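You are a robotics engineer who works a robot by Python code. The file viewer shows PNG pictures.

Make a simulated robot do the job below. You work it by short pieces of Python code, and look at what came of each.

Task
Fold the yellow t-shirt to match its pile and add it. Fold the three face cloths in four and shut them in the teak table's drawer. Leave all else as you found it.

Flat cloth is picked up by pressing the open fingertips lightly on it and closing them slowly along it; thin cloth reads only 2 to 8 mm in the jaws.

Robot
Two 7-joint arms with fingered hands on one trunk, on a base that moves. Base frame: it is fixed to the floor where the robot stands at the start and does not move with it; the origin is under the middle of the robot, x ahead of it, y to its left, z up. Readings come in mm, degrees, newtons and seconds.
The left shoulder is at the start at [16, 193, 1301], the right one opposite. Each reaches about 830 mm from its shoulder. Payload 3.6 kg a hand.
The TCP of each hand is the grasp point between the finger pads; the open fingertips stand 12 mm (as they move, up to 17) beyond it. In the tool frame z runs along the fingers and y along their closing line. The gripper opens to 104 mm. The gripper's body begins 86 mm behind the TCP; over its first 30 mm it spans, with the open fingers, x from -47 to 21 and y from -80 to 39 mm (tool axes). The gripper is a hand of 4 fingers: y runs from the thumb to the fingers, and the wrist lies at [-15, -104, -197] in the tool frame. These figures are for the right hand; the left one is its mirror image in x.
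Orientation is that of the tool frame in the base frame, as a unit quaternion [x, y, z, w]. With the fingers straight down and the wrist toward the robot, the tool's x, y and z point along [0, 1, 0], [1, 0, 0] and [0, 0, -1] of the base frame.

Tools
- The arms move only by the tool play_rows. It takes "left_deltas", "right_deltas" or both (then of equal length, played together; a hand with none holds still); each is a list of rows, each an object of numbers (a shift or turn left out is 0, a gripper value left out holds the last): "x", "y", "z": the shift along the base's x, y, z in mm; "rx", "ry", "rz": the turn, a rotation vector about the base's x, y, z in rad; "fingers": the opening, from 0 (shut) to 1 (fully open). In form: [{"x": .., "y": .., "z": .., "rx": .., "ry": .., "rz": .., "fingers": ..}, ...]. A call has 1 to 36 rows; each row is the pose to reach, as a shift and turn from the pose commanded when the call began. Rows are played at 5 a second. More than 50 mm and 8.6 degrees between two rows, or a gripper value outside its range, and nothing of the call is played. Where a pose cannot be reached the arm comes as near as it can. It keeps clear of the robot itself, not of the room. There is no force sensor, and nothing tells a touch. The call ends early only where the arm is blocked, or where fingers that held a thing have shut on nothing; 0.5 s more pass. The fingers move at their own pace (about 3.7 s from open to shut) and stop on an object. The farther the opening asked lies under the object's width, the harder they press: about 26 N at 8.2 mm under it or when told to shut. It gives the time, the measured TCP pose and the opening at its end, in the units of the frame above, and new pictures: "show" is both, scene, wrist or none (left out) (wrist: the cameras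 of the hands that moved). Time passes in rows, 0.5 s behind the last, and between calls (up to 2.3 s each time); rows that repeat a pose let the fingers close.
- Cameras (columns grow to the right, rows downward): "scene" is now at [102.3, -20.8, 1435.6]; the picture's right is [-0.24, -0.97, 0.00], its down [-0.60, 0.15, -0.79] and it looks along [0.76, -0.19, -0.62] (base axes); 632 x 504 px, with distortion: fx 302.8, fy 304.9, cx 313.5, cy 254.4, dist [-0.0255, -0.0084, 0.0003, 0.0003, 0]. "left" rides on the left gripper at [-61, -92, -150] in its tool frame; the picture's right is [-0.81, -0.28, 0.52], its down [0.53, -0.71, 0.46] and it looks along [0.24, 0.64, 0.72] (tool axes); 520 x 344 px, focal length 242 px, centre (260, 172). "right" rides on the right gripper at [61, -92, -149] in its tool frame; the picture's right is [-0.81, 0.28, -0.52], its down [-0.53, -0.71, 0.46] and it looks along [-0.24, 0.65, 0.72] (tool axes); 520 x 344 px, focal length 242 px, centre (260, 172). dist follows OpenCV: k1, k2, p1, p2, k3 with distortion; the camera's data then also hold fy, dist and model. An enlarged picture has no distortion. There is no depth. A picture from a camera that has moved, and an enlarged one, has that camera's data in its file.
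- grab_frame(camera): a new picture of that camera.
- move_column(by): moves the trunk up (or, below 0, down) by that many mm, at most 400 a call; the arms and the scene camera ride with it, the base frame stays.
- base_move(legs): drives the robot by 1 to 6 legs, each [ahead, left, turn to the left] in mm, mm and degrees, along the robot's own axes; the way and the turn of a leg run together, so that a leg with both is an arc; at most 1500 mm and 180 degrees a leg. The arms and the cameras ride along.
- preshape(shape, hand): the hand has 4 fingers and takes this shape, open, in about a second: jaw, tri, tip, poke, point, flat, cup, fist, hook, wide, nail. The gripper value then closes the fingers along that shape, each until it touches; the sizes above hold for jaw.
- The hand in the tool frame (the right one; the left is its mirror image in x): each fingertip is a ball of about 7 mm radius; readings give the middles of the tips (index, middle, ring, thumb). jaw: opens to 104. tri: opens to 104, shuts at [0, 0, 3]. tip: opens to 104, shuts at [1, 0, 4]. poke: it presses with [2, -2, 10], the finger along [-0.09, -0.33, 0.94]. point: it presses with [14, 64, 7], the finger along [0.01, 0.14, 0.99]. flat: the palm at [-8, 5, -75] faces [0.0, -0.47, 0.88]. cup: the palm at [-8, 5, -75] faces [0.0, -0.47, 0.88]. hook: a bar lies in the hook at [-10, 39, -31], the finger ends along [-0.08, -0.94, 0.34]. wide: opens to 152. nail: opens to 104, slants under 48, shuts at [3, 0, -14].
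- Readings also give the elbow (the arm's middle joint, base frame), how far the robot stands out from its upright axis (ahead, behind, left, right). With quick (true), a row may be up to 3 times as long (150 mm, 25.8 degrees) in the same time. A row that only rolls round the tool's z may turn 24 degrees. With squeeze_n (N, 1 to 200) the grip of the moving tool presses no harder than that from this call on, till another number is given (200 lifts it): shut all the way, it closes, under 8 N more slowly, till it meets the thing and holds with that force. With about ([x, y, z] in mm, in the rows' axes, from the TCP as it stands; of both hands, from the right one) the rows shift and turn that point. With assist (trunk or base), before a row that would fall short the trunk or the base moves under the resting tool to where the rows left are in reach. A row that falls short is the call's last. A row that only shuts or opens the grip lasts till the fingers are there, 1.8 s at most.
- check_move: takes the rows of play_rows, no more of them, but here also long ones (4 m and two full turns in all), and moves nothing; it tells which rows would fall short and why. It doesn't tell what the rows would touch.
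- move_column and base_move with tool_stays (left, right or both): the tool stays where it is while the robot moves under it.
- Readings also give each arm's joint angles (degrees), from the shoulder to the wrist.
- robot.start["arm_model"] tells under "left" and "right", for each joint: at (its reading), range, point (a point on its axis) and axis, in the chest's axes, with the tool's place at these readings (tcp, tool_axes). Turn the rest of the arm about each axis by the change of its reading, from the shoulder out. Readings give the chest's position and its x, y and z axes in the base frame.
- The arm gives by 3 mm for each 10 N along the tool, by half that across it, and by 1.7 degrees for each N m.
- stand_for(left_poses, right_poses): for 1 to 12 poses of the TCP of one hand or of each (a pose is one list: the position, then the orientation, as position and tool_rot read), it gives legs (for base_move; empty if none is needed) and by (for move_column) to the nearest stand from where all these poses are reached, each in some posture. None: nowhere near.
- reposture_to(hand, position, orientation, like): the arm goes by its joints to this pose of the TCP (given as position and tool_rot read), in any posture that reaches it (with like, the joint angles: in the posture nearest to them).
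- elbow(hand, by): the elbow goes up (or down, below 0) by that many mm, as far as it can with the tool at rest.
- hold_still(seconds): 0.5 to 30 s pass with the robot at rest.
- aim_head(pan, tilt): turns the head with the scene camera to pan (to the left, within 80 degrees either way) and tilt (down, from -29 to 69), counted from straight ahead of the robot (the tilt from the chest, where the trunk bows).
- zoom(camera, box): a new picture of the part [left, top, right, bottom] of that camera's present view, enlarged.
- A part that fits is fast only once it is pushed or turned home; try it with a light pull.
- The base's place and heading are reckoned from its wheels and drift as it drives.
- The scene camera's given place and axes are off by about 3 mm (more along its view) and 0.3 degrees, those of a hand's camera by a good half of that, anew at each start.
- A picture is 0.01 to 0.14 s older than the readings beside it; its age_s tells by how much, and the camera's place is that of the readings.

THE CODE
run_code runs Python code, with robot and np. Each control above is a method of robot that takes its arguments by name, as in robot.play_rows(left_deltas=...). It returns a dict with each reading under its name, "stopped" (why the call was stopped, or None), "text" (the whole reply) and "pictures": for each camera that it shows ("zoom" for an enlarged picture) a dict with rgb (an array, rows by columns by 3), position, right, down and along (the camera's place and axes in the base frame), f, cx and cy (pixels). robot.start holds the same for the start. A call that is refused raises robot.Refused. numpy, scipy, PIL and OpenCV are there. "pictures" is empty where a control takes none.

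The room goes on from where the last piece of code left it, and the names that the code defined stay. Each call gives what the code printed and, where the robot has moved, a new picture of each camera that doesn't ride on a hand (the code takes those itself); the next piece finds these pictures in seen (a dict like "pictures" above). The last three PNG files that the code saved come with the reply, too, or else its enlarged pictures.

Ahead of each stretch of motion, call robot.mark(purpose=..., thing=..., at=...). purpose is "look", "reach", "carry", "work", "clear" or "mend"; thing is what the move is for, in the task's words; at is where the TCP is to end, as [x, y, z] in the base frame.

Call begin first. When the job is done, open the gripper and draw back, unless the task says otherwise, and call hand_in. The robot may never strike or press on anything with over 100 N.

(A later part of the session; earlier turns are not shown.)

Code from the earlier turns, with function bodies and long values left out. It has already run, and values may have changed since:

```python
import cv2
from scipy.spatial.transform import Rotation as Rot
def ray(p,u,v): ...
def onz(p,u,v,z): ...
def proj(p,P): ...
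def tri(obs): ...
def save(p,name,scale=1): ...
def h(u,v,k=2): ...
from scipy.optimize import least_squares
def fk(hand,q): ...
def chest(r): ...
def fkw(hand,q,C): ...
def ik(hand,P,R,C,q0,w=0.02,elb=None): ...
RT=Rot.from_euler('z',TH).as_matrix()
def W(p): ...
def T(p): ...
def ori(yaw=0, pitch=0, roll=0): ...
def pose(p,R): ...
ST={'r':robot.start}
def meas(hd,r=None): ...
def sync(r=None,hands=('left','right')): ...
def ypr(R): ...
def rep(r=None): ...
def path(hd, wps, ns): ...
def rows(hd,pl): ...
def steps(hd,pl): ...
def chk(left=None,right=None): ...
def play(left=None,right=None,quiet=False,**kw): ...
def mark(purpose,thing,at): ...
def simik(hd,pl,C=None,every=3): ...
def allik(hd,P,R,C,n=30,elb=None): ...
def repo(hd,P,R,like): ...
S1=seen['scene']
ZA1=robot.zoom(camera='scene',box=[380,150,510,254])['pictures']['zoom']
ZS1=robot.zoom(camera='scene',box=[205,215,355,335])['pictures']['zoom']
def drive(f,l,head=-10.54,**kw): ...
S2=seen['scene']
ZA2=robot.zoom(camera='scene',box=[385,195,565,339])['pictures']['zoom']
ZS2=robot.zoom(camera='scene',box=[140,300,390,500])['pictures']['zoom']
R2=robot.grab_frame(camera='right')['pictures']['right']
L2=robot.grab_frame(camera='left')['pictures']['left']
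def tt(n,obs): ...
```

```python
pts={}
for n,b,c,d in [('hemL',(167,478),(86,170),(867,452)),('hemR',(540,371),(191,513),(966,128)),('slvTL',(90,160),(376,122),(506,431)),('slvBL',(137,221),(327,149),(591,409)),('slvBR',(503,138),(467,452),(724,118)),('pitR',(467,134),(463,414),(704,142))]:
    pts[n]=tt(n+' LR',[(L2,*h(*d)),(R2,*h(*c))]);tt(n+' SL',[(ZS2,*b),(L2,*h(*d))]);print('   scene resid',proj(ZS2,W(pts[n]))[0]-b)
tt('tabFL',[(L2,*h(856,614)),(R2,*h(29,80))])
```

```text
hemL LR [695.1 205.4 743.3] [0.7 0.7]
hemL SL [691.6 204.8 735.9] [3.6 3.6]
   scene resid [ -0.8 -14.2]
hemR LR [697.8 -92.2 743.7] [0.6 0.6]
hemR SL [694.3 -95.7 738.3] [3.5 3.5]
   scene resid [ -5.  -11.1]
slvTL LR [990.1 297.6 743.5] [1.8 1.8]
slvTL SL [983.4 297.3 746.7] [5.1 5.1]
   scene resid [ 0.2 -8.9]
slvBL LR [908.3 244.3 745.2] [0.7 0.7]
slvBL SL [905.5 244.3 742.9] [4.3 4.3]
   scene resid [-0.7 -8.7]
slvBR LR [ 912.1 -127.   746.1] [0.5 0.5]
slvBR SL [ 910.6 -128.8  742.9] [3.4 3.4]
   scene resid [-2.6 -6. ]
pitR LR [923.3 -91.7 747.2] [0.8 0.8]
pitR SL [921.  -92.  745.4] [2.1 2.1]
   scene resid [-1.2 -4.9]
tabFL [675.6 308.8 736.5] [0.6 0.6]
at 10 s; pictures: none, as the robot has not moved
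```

```python
CAL={'v':np.zeros(6)}
def fix(p,v=None):
    v=CAL['v'] if v is None else v
    q=dict(p);A=np.array([p['right'],p['down'],p['along']]).T
    q['position']=np.array(p['position'])+A@v[:3];A2=A@Rot.from_rotvec(np.radians(v[3:])).as_matrix()
    q['right'],q['down'],q['along']=A2.T;return q
def top(p,z,f0,f1,l0,l1,sc=1.5,grid=50,name=None):
    H=int((f1-f0)*sc);Wd=int((l1-l0)*sc)
    ff,ll=np.meshgrid(f1-(np.arange(H)+.5)/sc,l1-(np.arange(Wd)+.5)/sc,indexing='ij')
    P=np.stack([ff,ll,np.full_like(ff,z)],-1).reshape(-1,3)@RT.T-np.array(p['position'])
    x=P@p['right'];y=P@p['down'];zz=P@p['along'];ok=zz>10;zz=np.maximum(zz,10);x/=zz;y/=zz
    if p.get('dist') is not None:
        k=p['dist'];r2=x*x+y*y;ok&=r2<2.5;rad=1+k[0]*r2+k[1]*r2*r2
        x,y=x*rad+2*k[2]*x*y+k[3]*(r2+2*x*x),y*rad+k[2]*(r2+2*y*y)+2*k[3]*x*y
    u=np.where(ok,x*p['f']+p['cx'],-10);v=np.where(ok,y*p.get('fy',p['f'])+p['cy'],-10)
    im=cv2.remap(np.ascontiguousarray(p['rgb']),u.reshape(H,Wd).astype(np.float32),v.reshape(H,Wd).astype(np.float32),cv2.INTER_CUBIC)
    if grid:
        ov=im.copy()
        for f in range(int(np.ceil(f0/grid)*grid),int(f1)+1,grid):
            yy=int((f1-f)*sc);cv2.line(ov,(0,yy),(Wd,yy),(255,255,255),1)
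        for l in range(int(np.ceil(l0/grid)*grid),int(l1)+1,grid):
            xx=int((l1-l)*sc);cv2.line(ov,(xx,0),(xx,H),(255,255,255),1)
        im=cv2.addWeighted(ov,0.25,im,0.75,0)
        for f in range(int(np.ceil(f0/grid)*grid),int(f1)+1,grid): cv2.putText(im,str(f),(1,int((f1-f)*sc)-2),0,0.4,(0,255,255),1)
        for l in range(int(np.ceil(l0/grid)*grid),int(l1)+1,grid): cv2.putText(im,str(l),(int((l1-l)*sc)+1,11),0,0.4,(0,255,255),1)
    if name: save(im,name)
    return im
for k in ('position','right','down','along'): print(k,np.round(np.array(S2[k])*1000)/1000*(1 if k=='position' else 1000),np.round(np.array(ZS2[k])*1000)/1000*(1 if k=='position' else 1000))
print(proj(S2,W(pts['hemL'])),proj(S2,W(pts['hemR'])),proj(S2,onz(ZS2,167,478,744)),proj(S2,onz(ZS2,540,371,744)))
a=[top(q,744,650,1180,-220,340,1.3) for q in (ZS2,L2,R2)]
save(a[0],'a.png');save(np.hstack(a[1:]),'b.png')
for n,uv in dict(nl=(161,350),nr=(586,330),fl=(26,125)).items(): print('shelf',n,T(onz(ZA1,*uv,1041)))
for n,uv in dict(nl=(202,209),nr=(490,202),fl=(112,101),fr=(343,79),nkL=(296,232),nkR=(457,226)).items(): print('pile',n,T(onz(ZA1,*uv,1072)))
```

```text
position [ 480.7  -47.8 1435.9] [ 480.7  -47.8 1435.9]
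right [-403. -915.    0.] [-403. -915.    0.]
down [-566.  249. -786.] [-566.  249. -786.]
along [ 719. -317. -619.] [ 719. -317. -619.]
[[203.7 486.7]] [[352.3 446.9]] [[204.1 492.2]] [[354.3 451.3]]
shelf nl [ 718.1 -284.3 1041. ]
shelf nr [ 724.2 -513.3 1041. ]
shelf fl [1000.  -284.3 1041. ]
pile nl [ 812.2 -331.5 1072. ]
pile nr [ 811.1 -495.  1072. ]
pile fl [ 963.  -325.8 1072. ]
pile fr [ 989.7 -487.7 1072. ]
pile nkL [ 782.6 -372.8 1072. ]
pile nkR [ 784.2 -462.8 1072. ]
at 10 s; pictures: a.png, b.png
```

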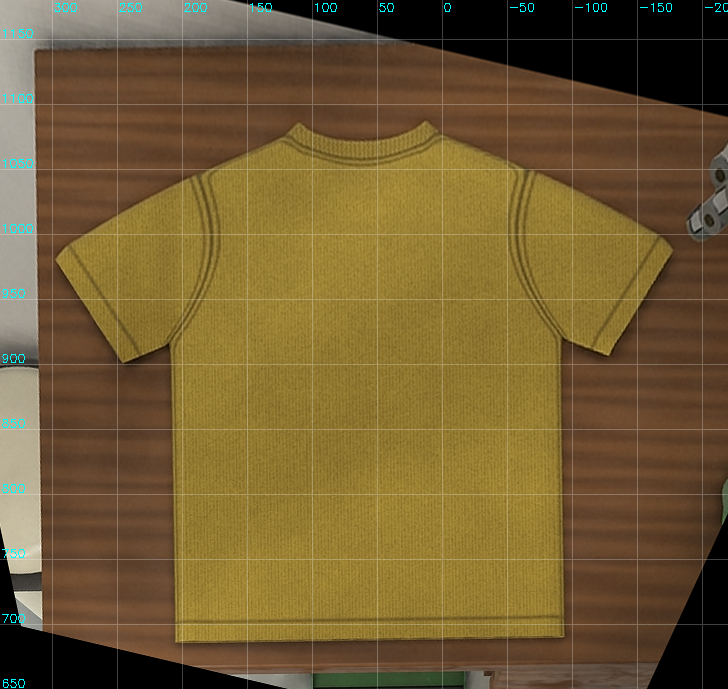

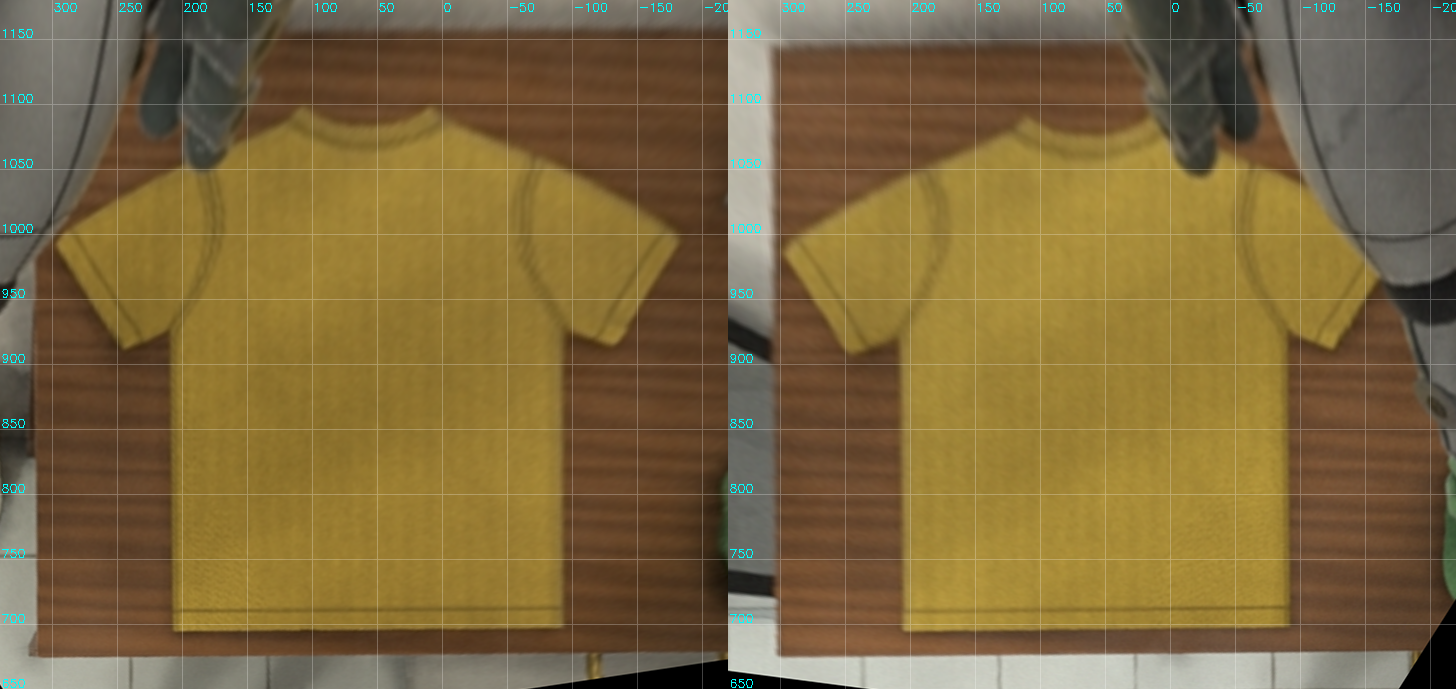

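```python
OBS=[('hemL',(167,478),(86,170),(867,452)),('hemR',(540,371),(191,513),(966,128)),('slvTL',(90,160),(376,122),(506,431)),('slvBL',(137,221),(327,149),(591,409)),('slvBR',(503,138),(467,452),(724,118)),('pitR',(467,134),(463,414),(704,142)),('slvTR',(523,69),None,(675,94)),('nkL',(267,49),(502,236),(517,273)),('nkR',(351,34),None,(551,208))]
def ba(x):
    vs,vl,vr,z=x[:6],x[6:12],x[12:18],x[18];P=x[19:].reshape(-1,2);e=[vs/[3,3,5,.3,.3,.3],vl/[1.7,1.7,3,.2,.2,.2],vr/[1.7,1.7,3,.2,.2,.2]]
    cs,cl,cr=fix(ZS2,vs),fix(L2,vl),fix(R2,vr)
    for (n,b,c,d),q in zip(OBS,P):
        X=W([q[0],q[1],z]);e.append((proj(cs,X)[0]-b)/1.5);e.append((proj(cl,X)[0]-h(*d))/1.0)
        if c: e.append((proj(cr,X)[0]-h(*c))/1.0)
    return np.concatenate(e)
x0=np.concatenate([np.zeros(18),[744],np.concatenate([T(onz(ZS2,*o[1],744))[:2] for o in OBS])])
sol=least_squares(ba,x0);x=sol.x;print(np.round(x[:18],2).reshape(3,6).tolist(),x[18],sol.cost);print(dict(zip([o[0] for o in OBS],x[19:].reshape(-1,2))))
CAL.update(v=x[:6],left=x[6:12],right=x[12:18])
pl=path('left',[([850,310,1020],ori(-65))],[9]);pr=path('right',[([735,120,1020],ori(80))],[9])
t=chk(pl,pr)
if 'every row' in t:
    mark('reach','yellow t-shirt',[850,310,1020]);play(pl,pr)
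    mark('reach','yellow t-shirt',[850,310,850]);r=robot.move_column(by=-170);sync(r);rep();print(r['chest axes'],r['trunk travel left (down, up)'])
    r=robot.aim_head(pan=0,tilt=50);sync(r)
```

```text
[[-0.96, -1.84, 4.5, 0.17, -0.03, 0.22], [0.39, 0.43, 0.37, -0.13, 0.04, -0.1], [-0.08, 0.2, -2.05, -0.05, -0.01, 0.05]] 743.4362567164865 4.849774266282288
{'hemL': array([693.8, 205.7]), 'hemR': array([696.6, -92.1]), 'slvTL': array([988.7, 298.1]), 'slvBL': array([908.2, 244.9]), 'slvBR': array([ 912.8, -127.4]), 'pitR': array([925.4, -91.8]), 'slvTR': array([ 994.2, -177.2]), 'nkL': array([1093.1,  111.8]), 'nkR': array([1093.7,    9.7])}
left rows 9 max step (np.float64(8.6), np.float64(2.8))
right rows 9 max step (np.float64(31.0), np.float64(4.4))
every row is in reach
t 12.5 stopped None base [380.6  60.6] -9.8 chest [ 374.7   60.4 1304.5] out [540.0, 260.0, 460.0, 310.0]
  left [ 849.8  309.4 1020.1] err [-0.2 -0.6  0.1] ypr [-65.2   0.1  -0.1] w 103.7 elb [ 552.7  440.5 1108. ] q [ 44  38 -12  91  73 -92 -47]
  right [ 734.5  120.3 1020.1] err [-0.5  0.3  0.1] ypr [80.   0.  -0.2] w 103.7 elb [ 585.1 -175.9 1055. ] q [ 44  12 -39 115  52 -94 -18]
t 15.1 stopped None base [380.6  60.6] -9.8 chest [ 440.4   61.1 1130.1] out [540.0, 270.0, 500.0, 340.0]
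  left [850.3 310.2 851.2] err [0. 0. 0.] ypr [-65.1   0.    0.2] w 103.7 elb [562.  489.1 942. ] q [ 55  50 -12 107  82 -86 -38]
  right [734.5 120.  851.1] err [0. 0. 0.] ypr [80.  -0.1  0.1] w 103.7 elb [ 647.2 -204.   879. ] q [ 66  18 -47 128  53 -93  -4]
[[0.8402, -0.1455, -0.5224], [0.1706, 0.9853, 0.0001], [0.5147, -0.0892, 0.8527]] [-352.0, 184.0]
at 16 s; pictures: scene
```

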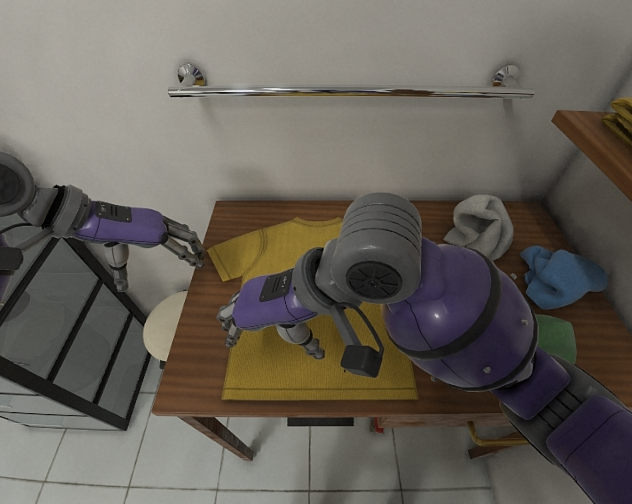

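```python
def cam(c):
    p=robot.grab_frame(camera=c)['pictures'][c]; return fix(p,CAL['v' if c=='scene' else c])
def zm(c,box):
    p=robot.zoom(camera=c,box=[int(b) for b in box])['pictures']['zoom']; return fix(p,CAL['v' if c=='scene' else c])
def tips(hd,r=None):
    r=r or ST['r'];p_,R_=meas(hd,r);return np.array(r[hd+'_fingertips'])@R_.T+p_
def hands(name='h.png',which=('left','right'),k=1.6):
    ps=[cam(c) for c in which];save(np.hstack([p['rgb'] for p in ps]),name,k);return ps
TIPLOG=[]
def logtips():
    for hd in('left','right'):
        r=ST['r'];TIPLOG.append((hd,r[hd+'_shape'],r[hd+'_gripper_width'],r[hd+'_fingertips']));print(TIPLOG[-1])
pl=path('left',[([952,255,815],ori(-85),0.45),([955,256,785],ori(-90),0.27)],[10,5]);pr=path('right',[([716,183,815],ori(88),0.45),([714,186,785],ori(90),0.27)],[10,5])
t=chk(pl,pr);simik('right',pr,every=7);simik('left',pl,every=7)
if 'every row' in t:
    mark('reach','yellow t-shirt',[955,256,785]);play(pl,pr);logtips();hs=hands()
```

```text
left rows 15 max step (np.float64(18.7), np.float64(2.0))
right rows 15 max step (np.float64(10.4), np.float64(0.8))
every row is in reach
0 [ 66.  16. -48. 127.  52. -93.  -5.] 0.0 elb [ 648.2 -196.2  877.8]
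7 [ 66.  10. -55. 120.  48. -89.  -8.] 0.0 elb [ 648.4 -161.7  871.2]
14 [ 63.  11. -58. 116.  47. -83. -15.] 0.0 elb [ 635.7 -165.   862.5]
0 [ 60.  47. -15. 103.  80. -87. -41.] 0.0 elb [580.3 477.6 939.4]
7 [ 78.  32. -27.  75.  77. -92. -61.] 0.0 elb [667.1 410.9 950.6]
14 [ 81.  28. -30.  62.  77. -92. -76.] 0.0 elb [683.4 390.  953.7]
t 19.7 stopped None base [380.6  60.6] -9.8 chest [ 440.4   61.2 1130. ] out [640.0, 270.0, 410.0, 300.0]
  left [954.3 255.7 784.5] err [-0.7 -0.3 -0.5] ypr [-90.    0.1  -0.2] w 27.4 elb [683.1 390.5 954. ] q [ 81  28 -30  62  78 -92 -76]
  right [714.3 185.7 784.3] err [ 0.3 -0.3 -0.7] ypr [90.   0.  -0.1] w 31.2 elb [ 640.8 -169.6  867. ] q [ 64  12 -59 116  48 -82 -14]
('left', 'jaw', 27.4, [[-5.6, 20.1, 4.3], [11.2, 21.1, 4.2], [26.7, 21.1, 0.0], [0.1, -21.5, 3.2]])
('right', 'jaw', 31.2, [[6.4, 18.9, 2.8], [-11.2, 19.7, 2.8], [-27.1, 20.6, -0.1], [1.1, -23.2, 2.3]])
at 20 s; pictures: scene, h.png
```

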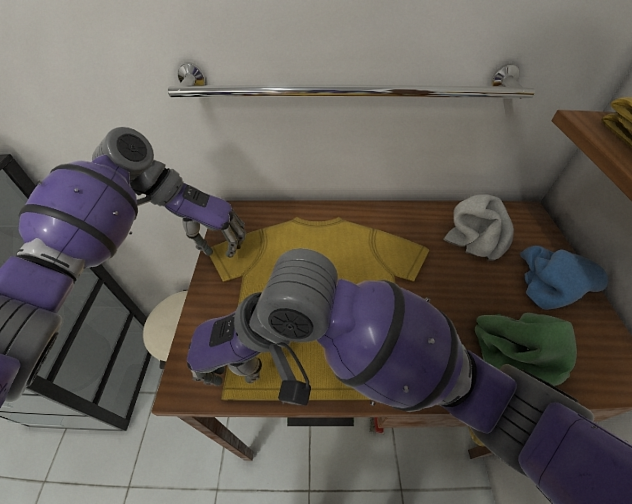

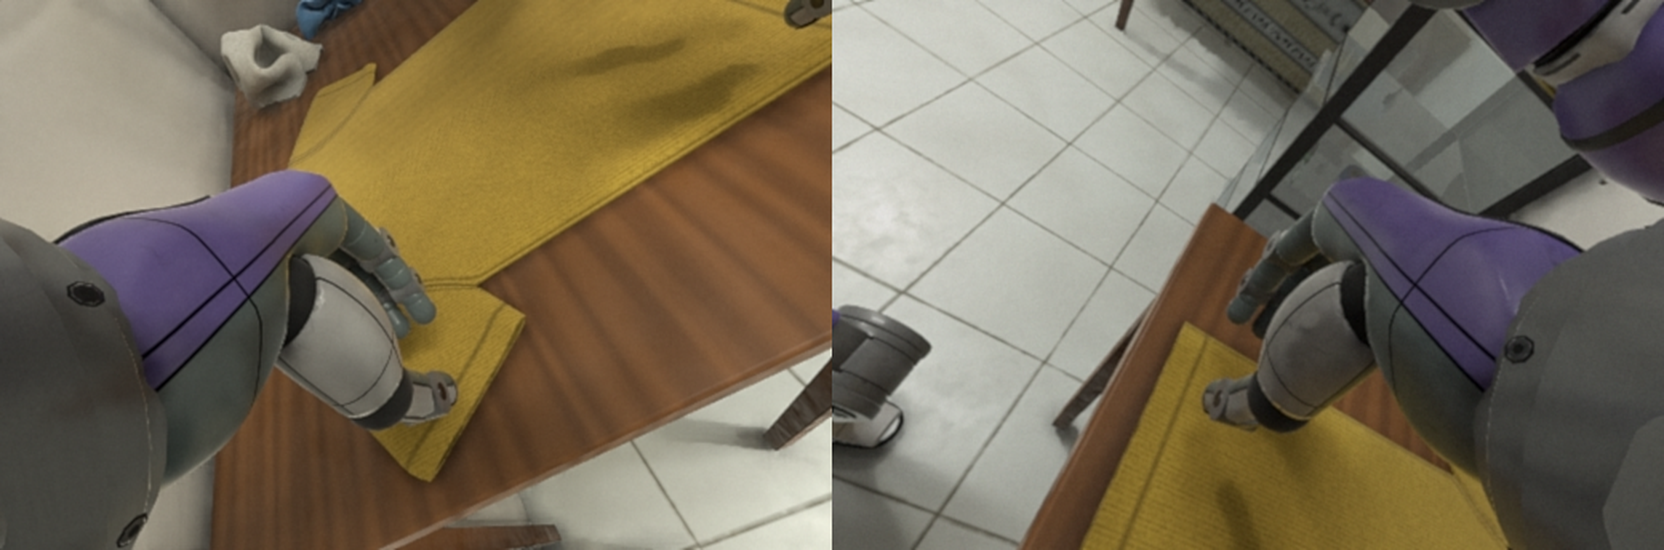

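```python
pl=path('left',[([955,256,758],),([955,256,749],)],[3,3]);pr=path('right',[([714,186,758],),([714,186,749],)],[3,3])
mark('reach','yellow t-shirt',[955,256,749]);play(pl,pr);logtips();print(tips('left'),tips('right'))
a=zm('left',[200,130,360,310]);b=zm('right',[180,130,340,310]);save(np.hstack([a['rgb'],b['rgb']]),'h.png',1.5)
```

```text
t 21.1 stopped None base [380.5  60.6] -9.8 chest [ 439.2   61.  1130.2] out [640.0, 270.0, 400.0, 300.0]
  left [955.1 255.4 754.3] err [ 0.1 -0.6  5.3] ypr [-89.9   0.1   0. ] w 28.1 elb [682.4 383.3 947. ] q [ 79  26 -31  58  77 -89 -80]
  right [713.8 186.  752.6] err [-0.2  0.   3.6] ypr [90.   0.1 -0.3] w 29.6 elb [ 628.6 -175.   859.1] q [ 62  13 -61 112  46 -77 -17]
('left', 'jaw', 28.1, [[-5.6, 20.1, 4.3], [11.2, 21.1, 4.2], [26.7, 21.1, 0.0], [0.1, -21.5, 3.2]])
('right', 'jaw', 29.6, [[6.1, 21.3, 3.6], [-10.2, 21.5, 3.9], [-27.1, 20.6, -0.1], [0.8, -21.9, 2.5]])
[[949.5 235.3 750. ]
 [966.3 234.3 750.1]
 [981.8 234.4 754.3]
 [955.2 276.9 751.1]] [[707.7 207.3 749. ]
 [724.  207.5 748.8]
 [740.9 206.6 752.9]
 [713.  164.1 750. ]]
at 21 s; pictures: scene, h.png
```

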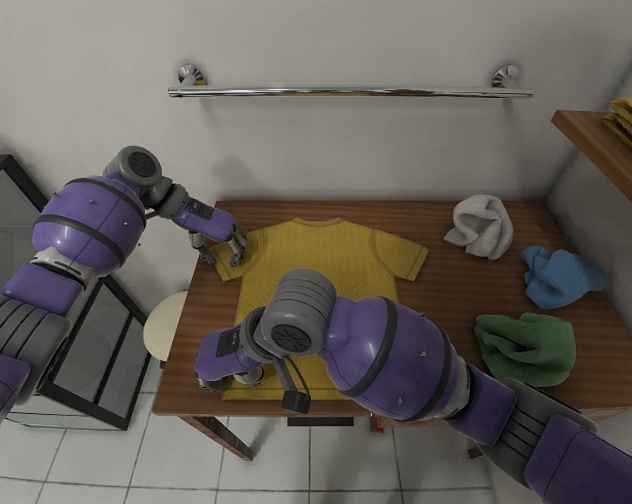

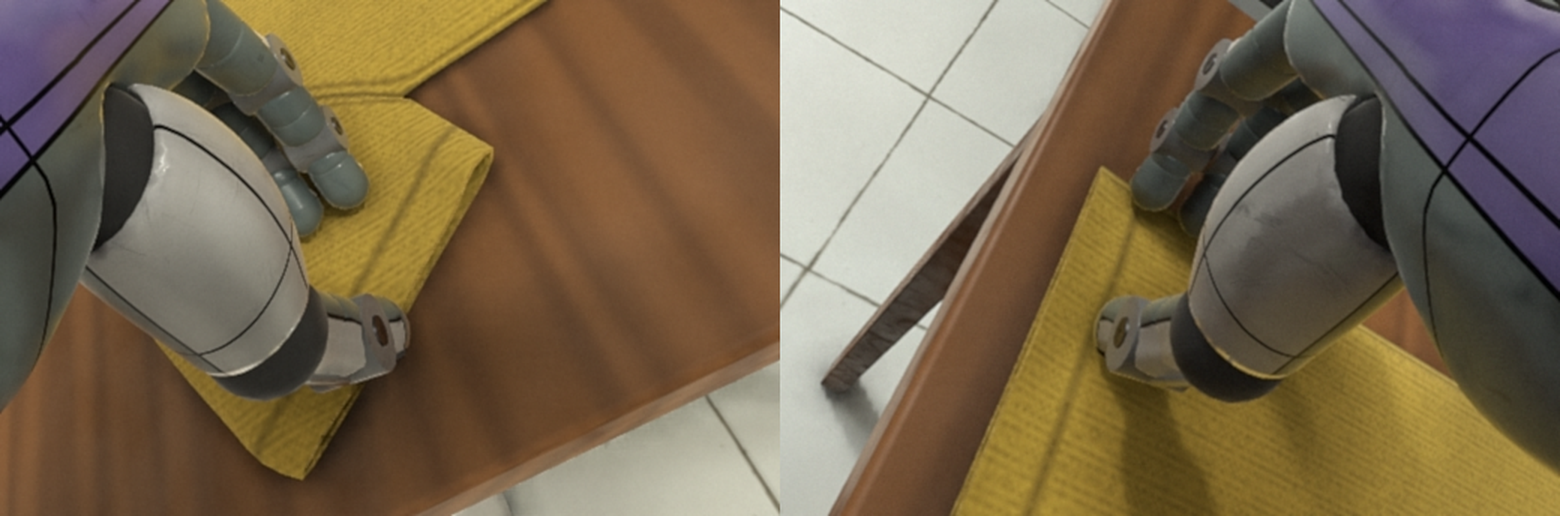

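```python
pl=path('left',[([955,244,751.5],None,0.0),(None,None,0.0)],[7,2]);pr=path('right',[([714,174,750.5],None,0.0),(None,None,0.0)],[7,2])
mark('reach','yellow t-shirt',[955,244,752]);play(pl,pr);logtips();print(tips('left'),tips('right'))
def closeups(name='h.png'):
    a=zm('left',[200,130,360,310]);b=zm('right',[160,130,320,310]);save(np.hstack([a['rgb'],b['rgb']]),name,1.3);return a,b
_=closeups()
```

```text
t 23.6 stopped None base [380.6  60.6] -9.8 chest [ 440.1   61.  1130. ] out [640.0, 270.0, 390.0, 320.0]
  left [955.2 243.2 753.9] err [ 0.2 -0.8  2.4] ypr [-89.9   0.4  -0.1] w 5.3 elb [683.3 378.4 944. ] q [ 79  26 -31  59  76 -89 -79]
  right [714.1 174.5 752. ] err [0.1 0.5 1.5] ypr [90.   0.2 -0.1] w 6.1 elb [ 625.5 -185.7  859. ] q [ 61  15 -60 114  47 -77 -17]
('left', 'jaw', 5.3, [[-5.4, 10.4, 3.4], [11.9, 6.7, 1.6], [26.7, 5.2, -0.1], [-2.0, -0.7, -0.5]])
('right', 'jaw', 6.1, [[2.1, 12.5, 4.0], [-11.2, 8.3, 3.1], [-26.6, 4.9, 0.5], [-1.2, 0.0, -0.7]])
[[949.8 232.8 750.6]
 [967.1 236.5 752.3]
 [981.9 238.1 754. ]
 [953.2 243.9 754.4]] [[712.  187.  748. ]
 [725.3 182.8 749. ]
 [740.7 179.4 751.6]
 [715.3 174.5 752.7]]
at 24 s; pictures: scene, h.png
```

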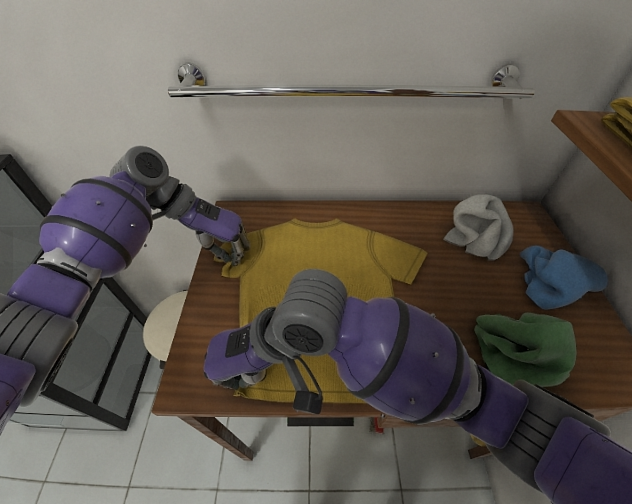

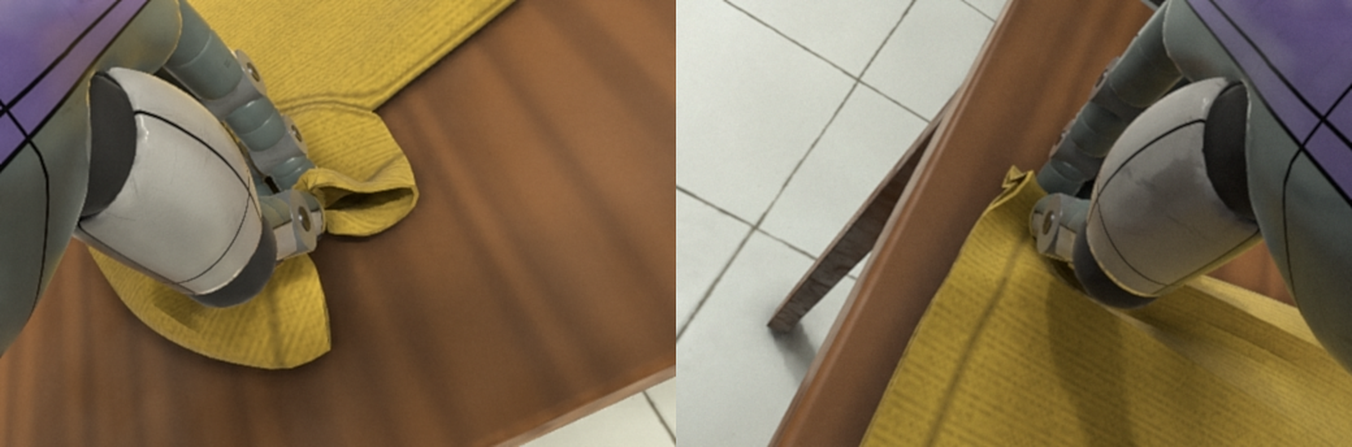

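```python
pl=path('left',[([955,228,785],ori(-90,-3)),([955,160,832],ori(-90,-10))],[4,5]);pr=path('right',[([714,165,768],ori(90,6)),([714,142,782],ori(90,16))],[4,5])
t=chk(pl,pr)
if 'every row' in t:
    mark('work','yellow t-shirt',[955,160,832]);play(pl,pr);hs=hands()
    save(zm('scene',[170,190,450,413]),'s.png',1.5)
```

```text
left rows 9 max step (np.float64(20.7), np.float64(1.4))
right rows 9 max step (np.float64(6.1), np.float64(2.0))
every row is in reach
t 26.8 stopped None base [380.6  60.7] -9.8 chest [ 440.5   61.3 1130. ] out [640.0, 270.0, 350.0, 390.0]
  left [954.7 159.3 831.9] err [-0.3 -0.7 -0.1] ypr [-89.8 -10.   -0.1] w 3.4 elb [714.8 340.5 967. ] q [ 87  19 -38  72  68 -96 -56]
  right [714.3 141.9 781.7] err [ 0.3 -0.1 -0.3] ypr [89.9 16.2 -0.1] w 4.6 elb [ 587.2 -252.9  860. ] q [ 54  27 -51 122  61 -63 -28]
at 27 s; pictures: scene, h.png, s.png
```

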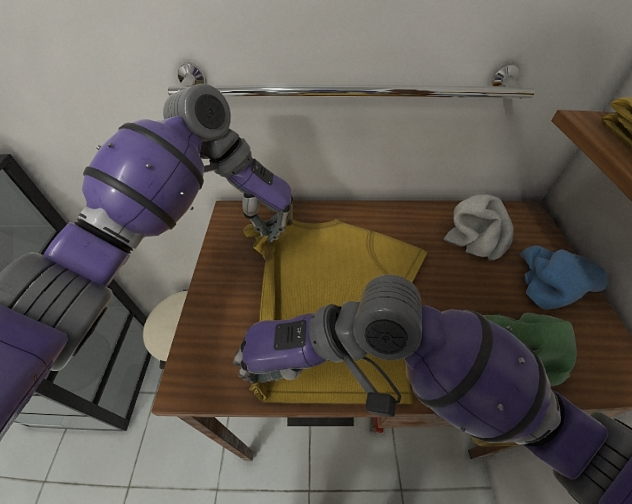

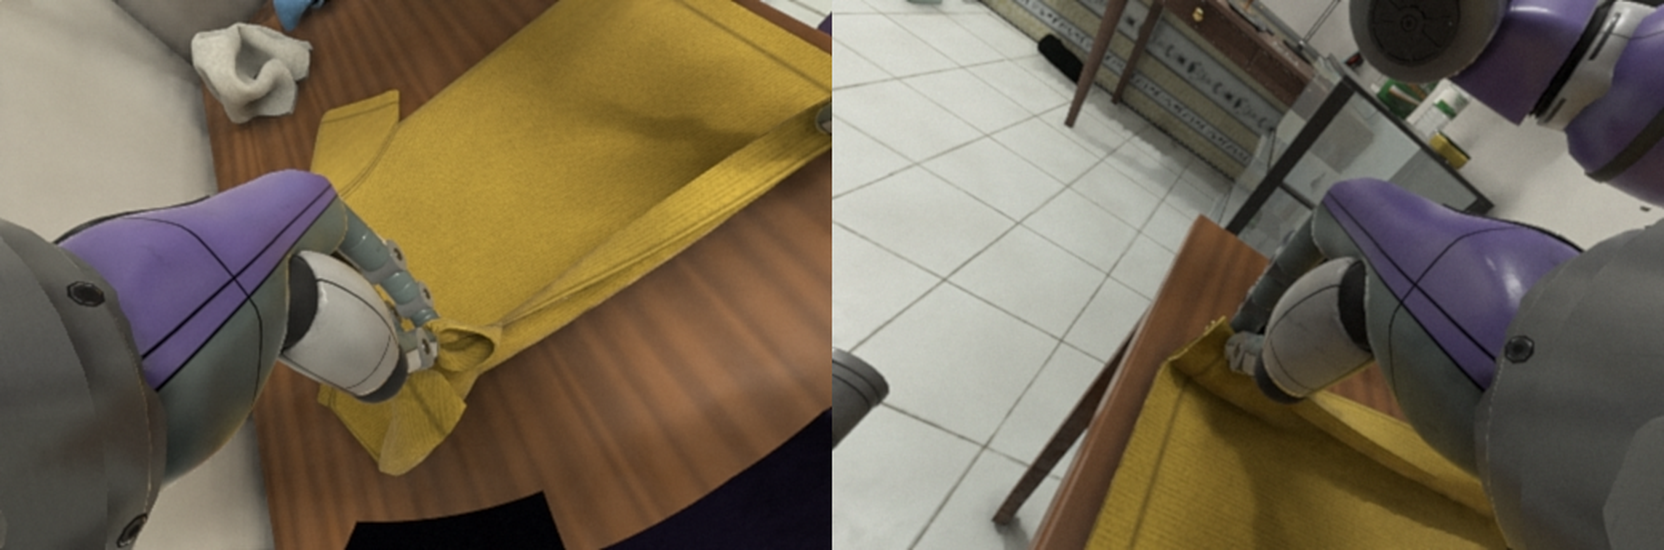

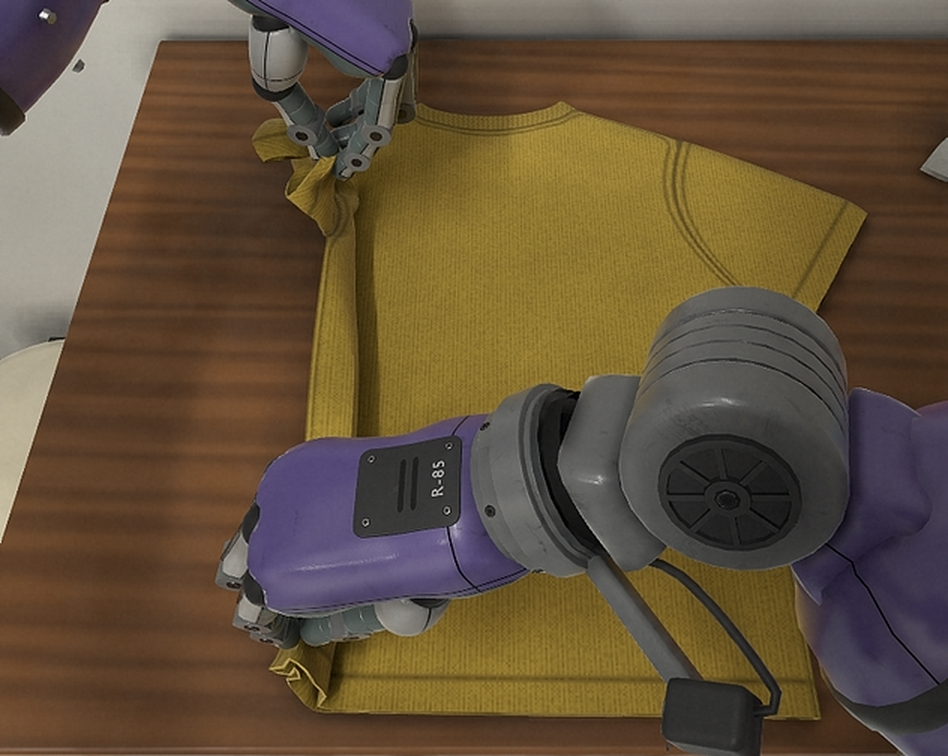

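```python
def boxfor(c,P,m=10):
    p=cam(c);uv=proj(p,np.array([W(x) for x in P]));H,Wd=p['rgb'].shape[:2]
    return [max(0,uv[:,0].min()-m),max(0,uv[:,1].min()-m),min(Wd,uv[:,0].max()+m),min(H,uv[:,1].max()+m)]
def topview(f0=660,f1=1140,l0=-220,l1=320,z=744,sc=1.6,name='t.png',c='scene'):
    q=zm(c,boxfor(c,[[f,l,z] for f in(f0,f1) for l in(l0,l1)],2));top(q,z,f0,f1,l0,l1,sc,name=name);return q
q=topview()
top(hs[0],744,660,1140,-220,320,1.6,name='b.png');
```

```text
at 27 s; pictures: t.png, b.png
```

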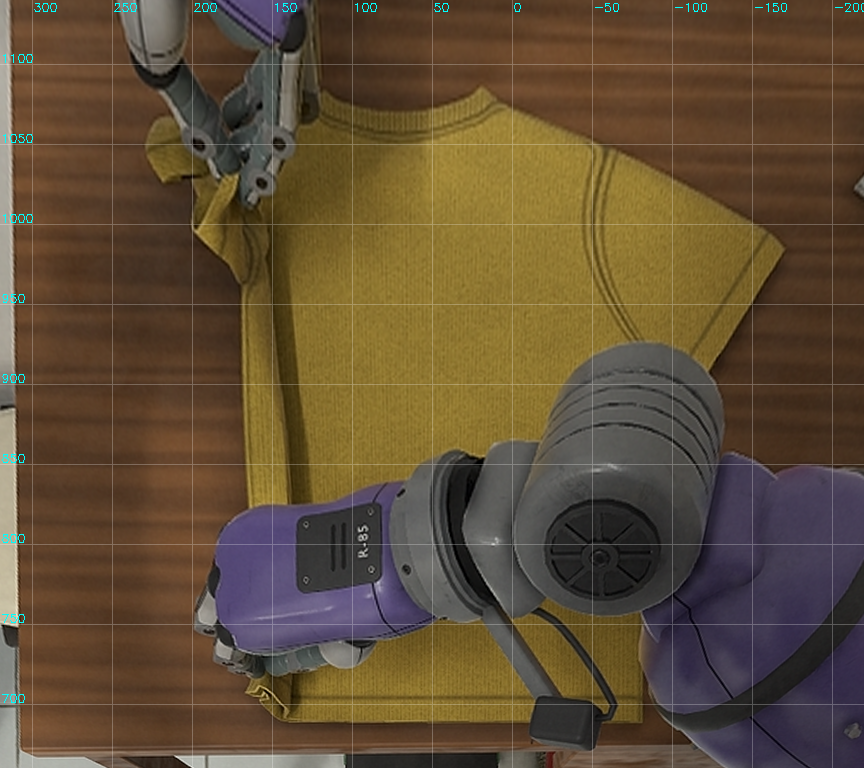

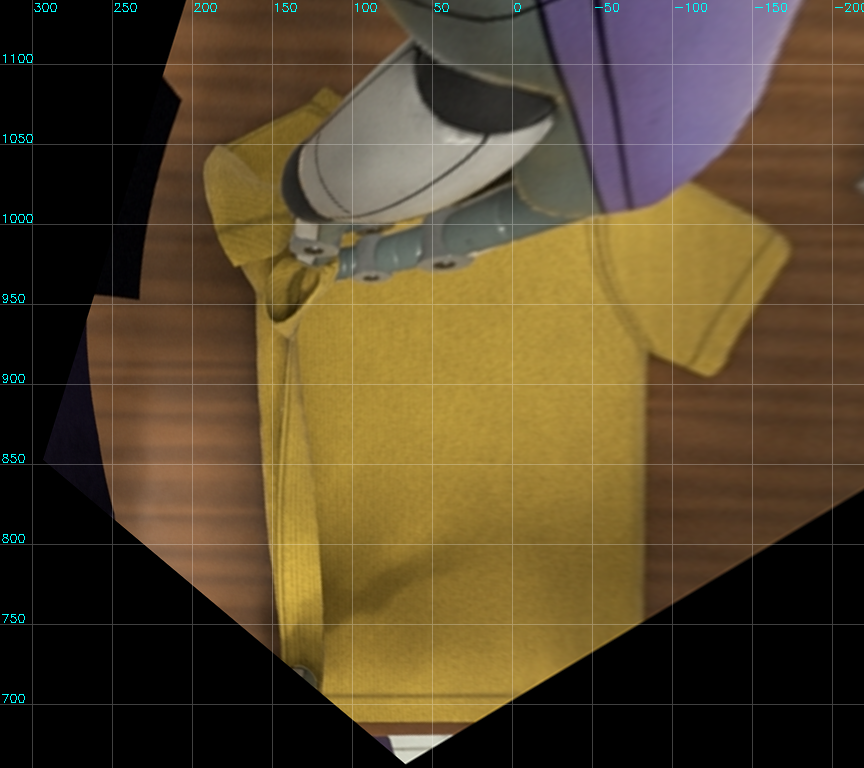

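```python
pl=path('left',[([953,105,815],ori(-90,-15)),([951,57,768],ori(-90,-18))],[4,5]);pr=path('right',[([712,127,776],ori(90,22)),([711,115,762],ori(90,27))],[4,5])
t=chk(pl,pr)
if 'every row' in t:
    mark('work','yellow t-shirt',[951,57,768]);play(pl,pr);hs=hands()
    q=topview()
```

```text
left rows 9 max step (np.float64(15.5), np.float64(1.3))
right rows 9 max step (np.float64(4.4), np.float64(1.5))
every row is in reach
t 29.3 stopped None base [380.6  60.6] -9.8 chest [ 440.4   61.2 1130. ] out [640.0, 270.0, 270.0, 430.0]
  left [950.9  56.5 768.2] err [-0.1 -0.5  0.2] ypr [-89.7 -17.8   0.1] w 3.4 elb [725.6 255.  961. ] q [ 88   4 -48  59  56 -88 -51]
  right [711.1 114.8 761.6] err [ 0.1 -0.2 -0.4] ypr [89.9 27.2 -0.2] w 1.1 elb [ 542.5 -291.7  864. ] q [ 45  35 -46 119  78 -50 -49]
at 30 s; pictures: scene, h.png, t.png
```

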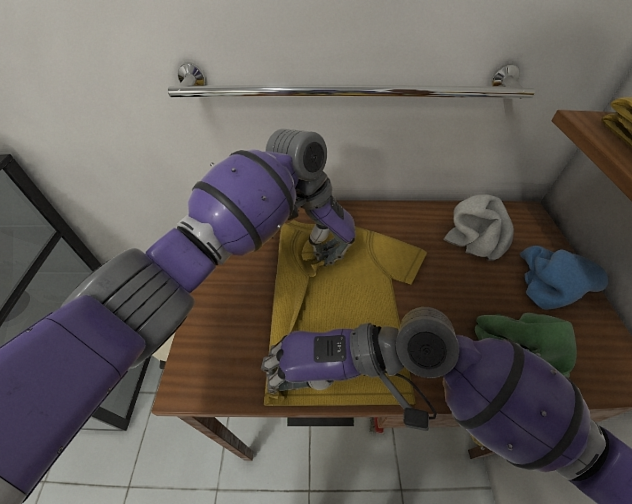

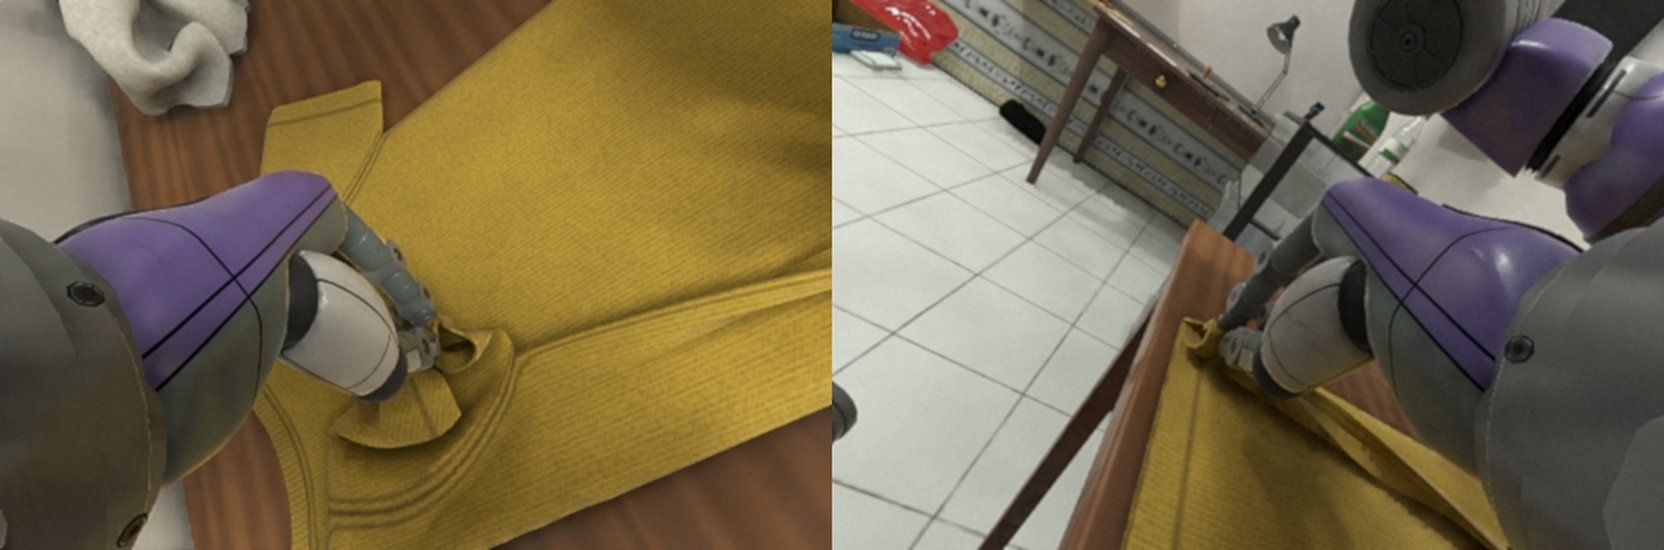

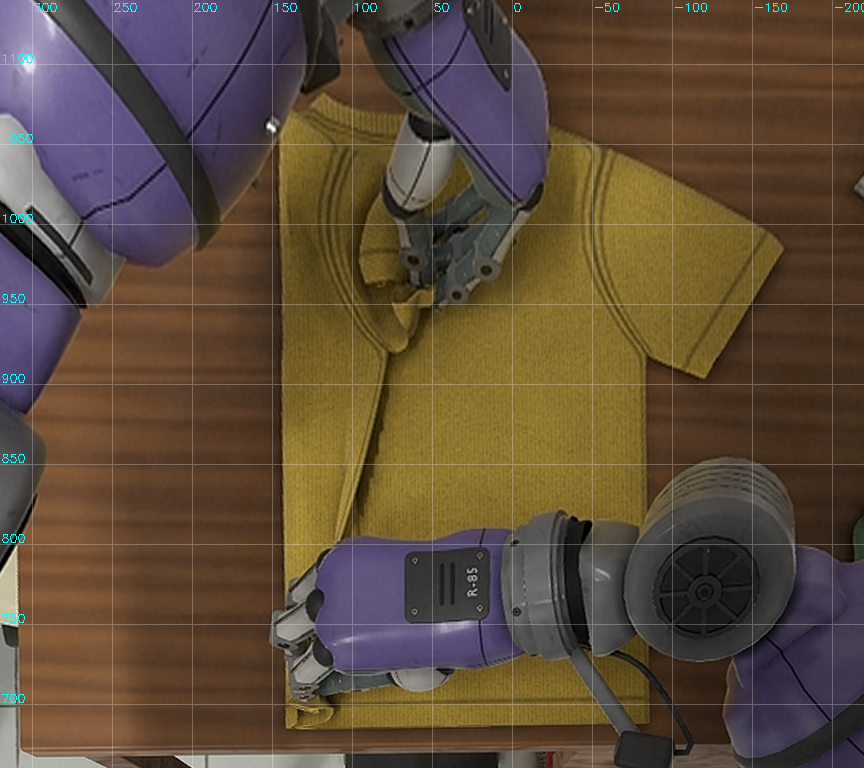

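```python
pl=path('left',[([951,44,766],ori(-90,-6),0.27),([951,-10,766],ori(-85,0),0.27),([935,-30,820],ori(-75,0),0.27)],[6,6,4]);pr=path('right',[([711,101,763],ori(90,6),0.27),([711,50,762],ori(90,0),0.27),([711,-10,810],ori(90,0),0.27)],[6,6,4])
t=chk(pl,pr)
if 'every row' in t:
    mark('clear','yellow t-shirt',[935,-30,820]);play(pl,pr);hs=hands()
    q=topview()
```

```text
left rows 16 max step (np.float64(20.3), np.float64(2.5))
right rows 16 max step (np.float64(24.2), np.float64(3.5))
every row is in reach
t 33.4 stopped None base [380.5  60.6] -9.8 chest [ 440.4   61.2 1130.1] out [610.0, 270.0, 260.0, 490.0]
  left [934.6 -29.8 820.3] err [-0.4  0.2  0.3] ypr [-75.1   0.1  -0. ] w 25.1 elb [707.9 251.7 935. ] q [ 82   3 -43  76  55 -79 -30]
  right [711.   -9.7 810.2] err [-0.   0.3  0.2] ypr [89.8  0.2 -0.1] w 25.8 elb [ 577.2 -352.4  931. ] q [ 57  49 -42 134  73 -75 -26]
at 33 s; pictures: scene, h.png, t.png
```

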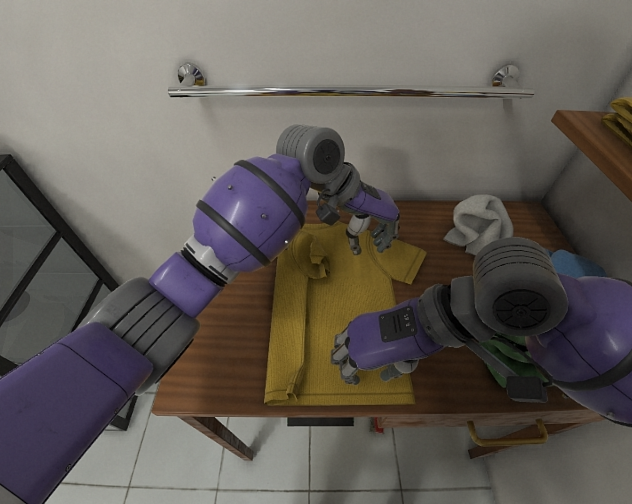

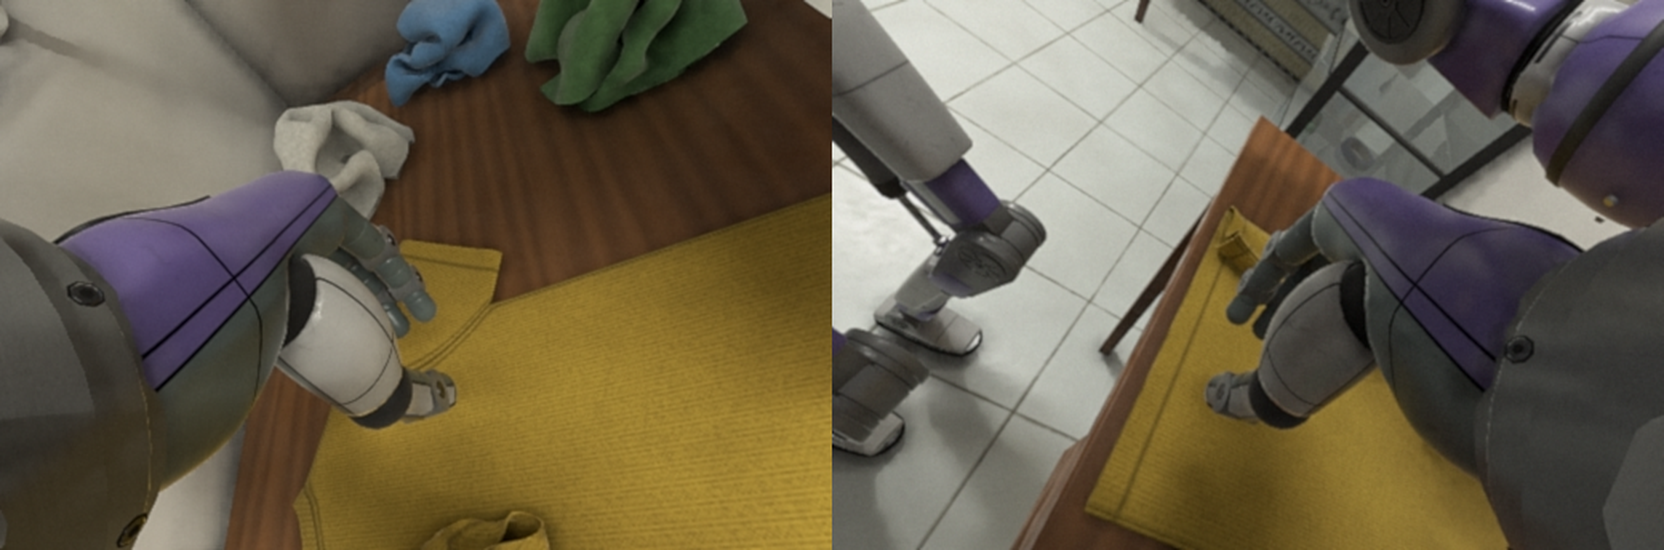

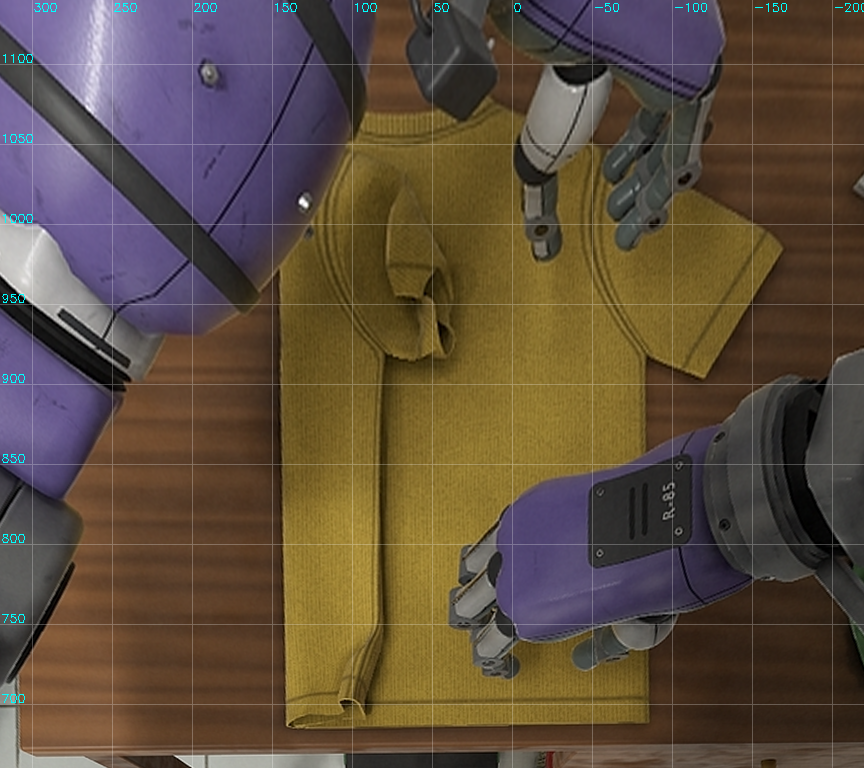

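```python
a=zm('scene',[280,220,350,290]);b=zm('scene',[255,360,315,415]);save(np.hstack([a['rgb'],b['rgb']]),'a.png',1.3)
a=zm('left',[230,280,380,344]);save(a,'b.png',1.3);a=zm('right',[215,110,295,190]);save(a,'c.png',1.5)
```

```text
at 33 s; pictures: a.png, b.png, c.png
```

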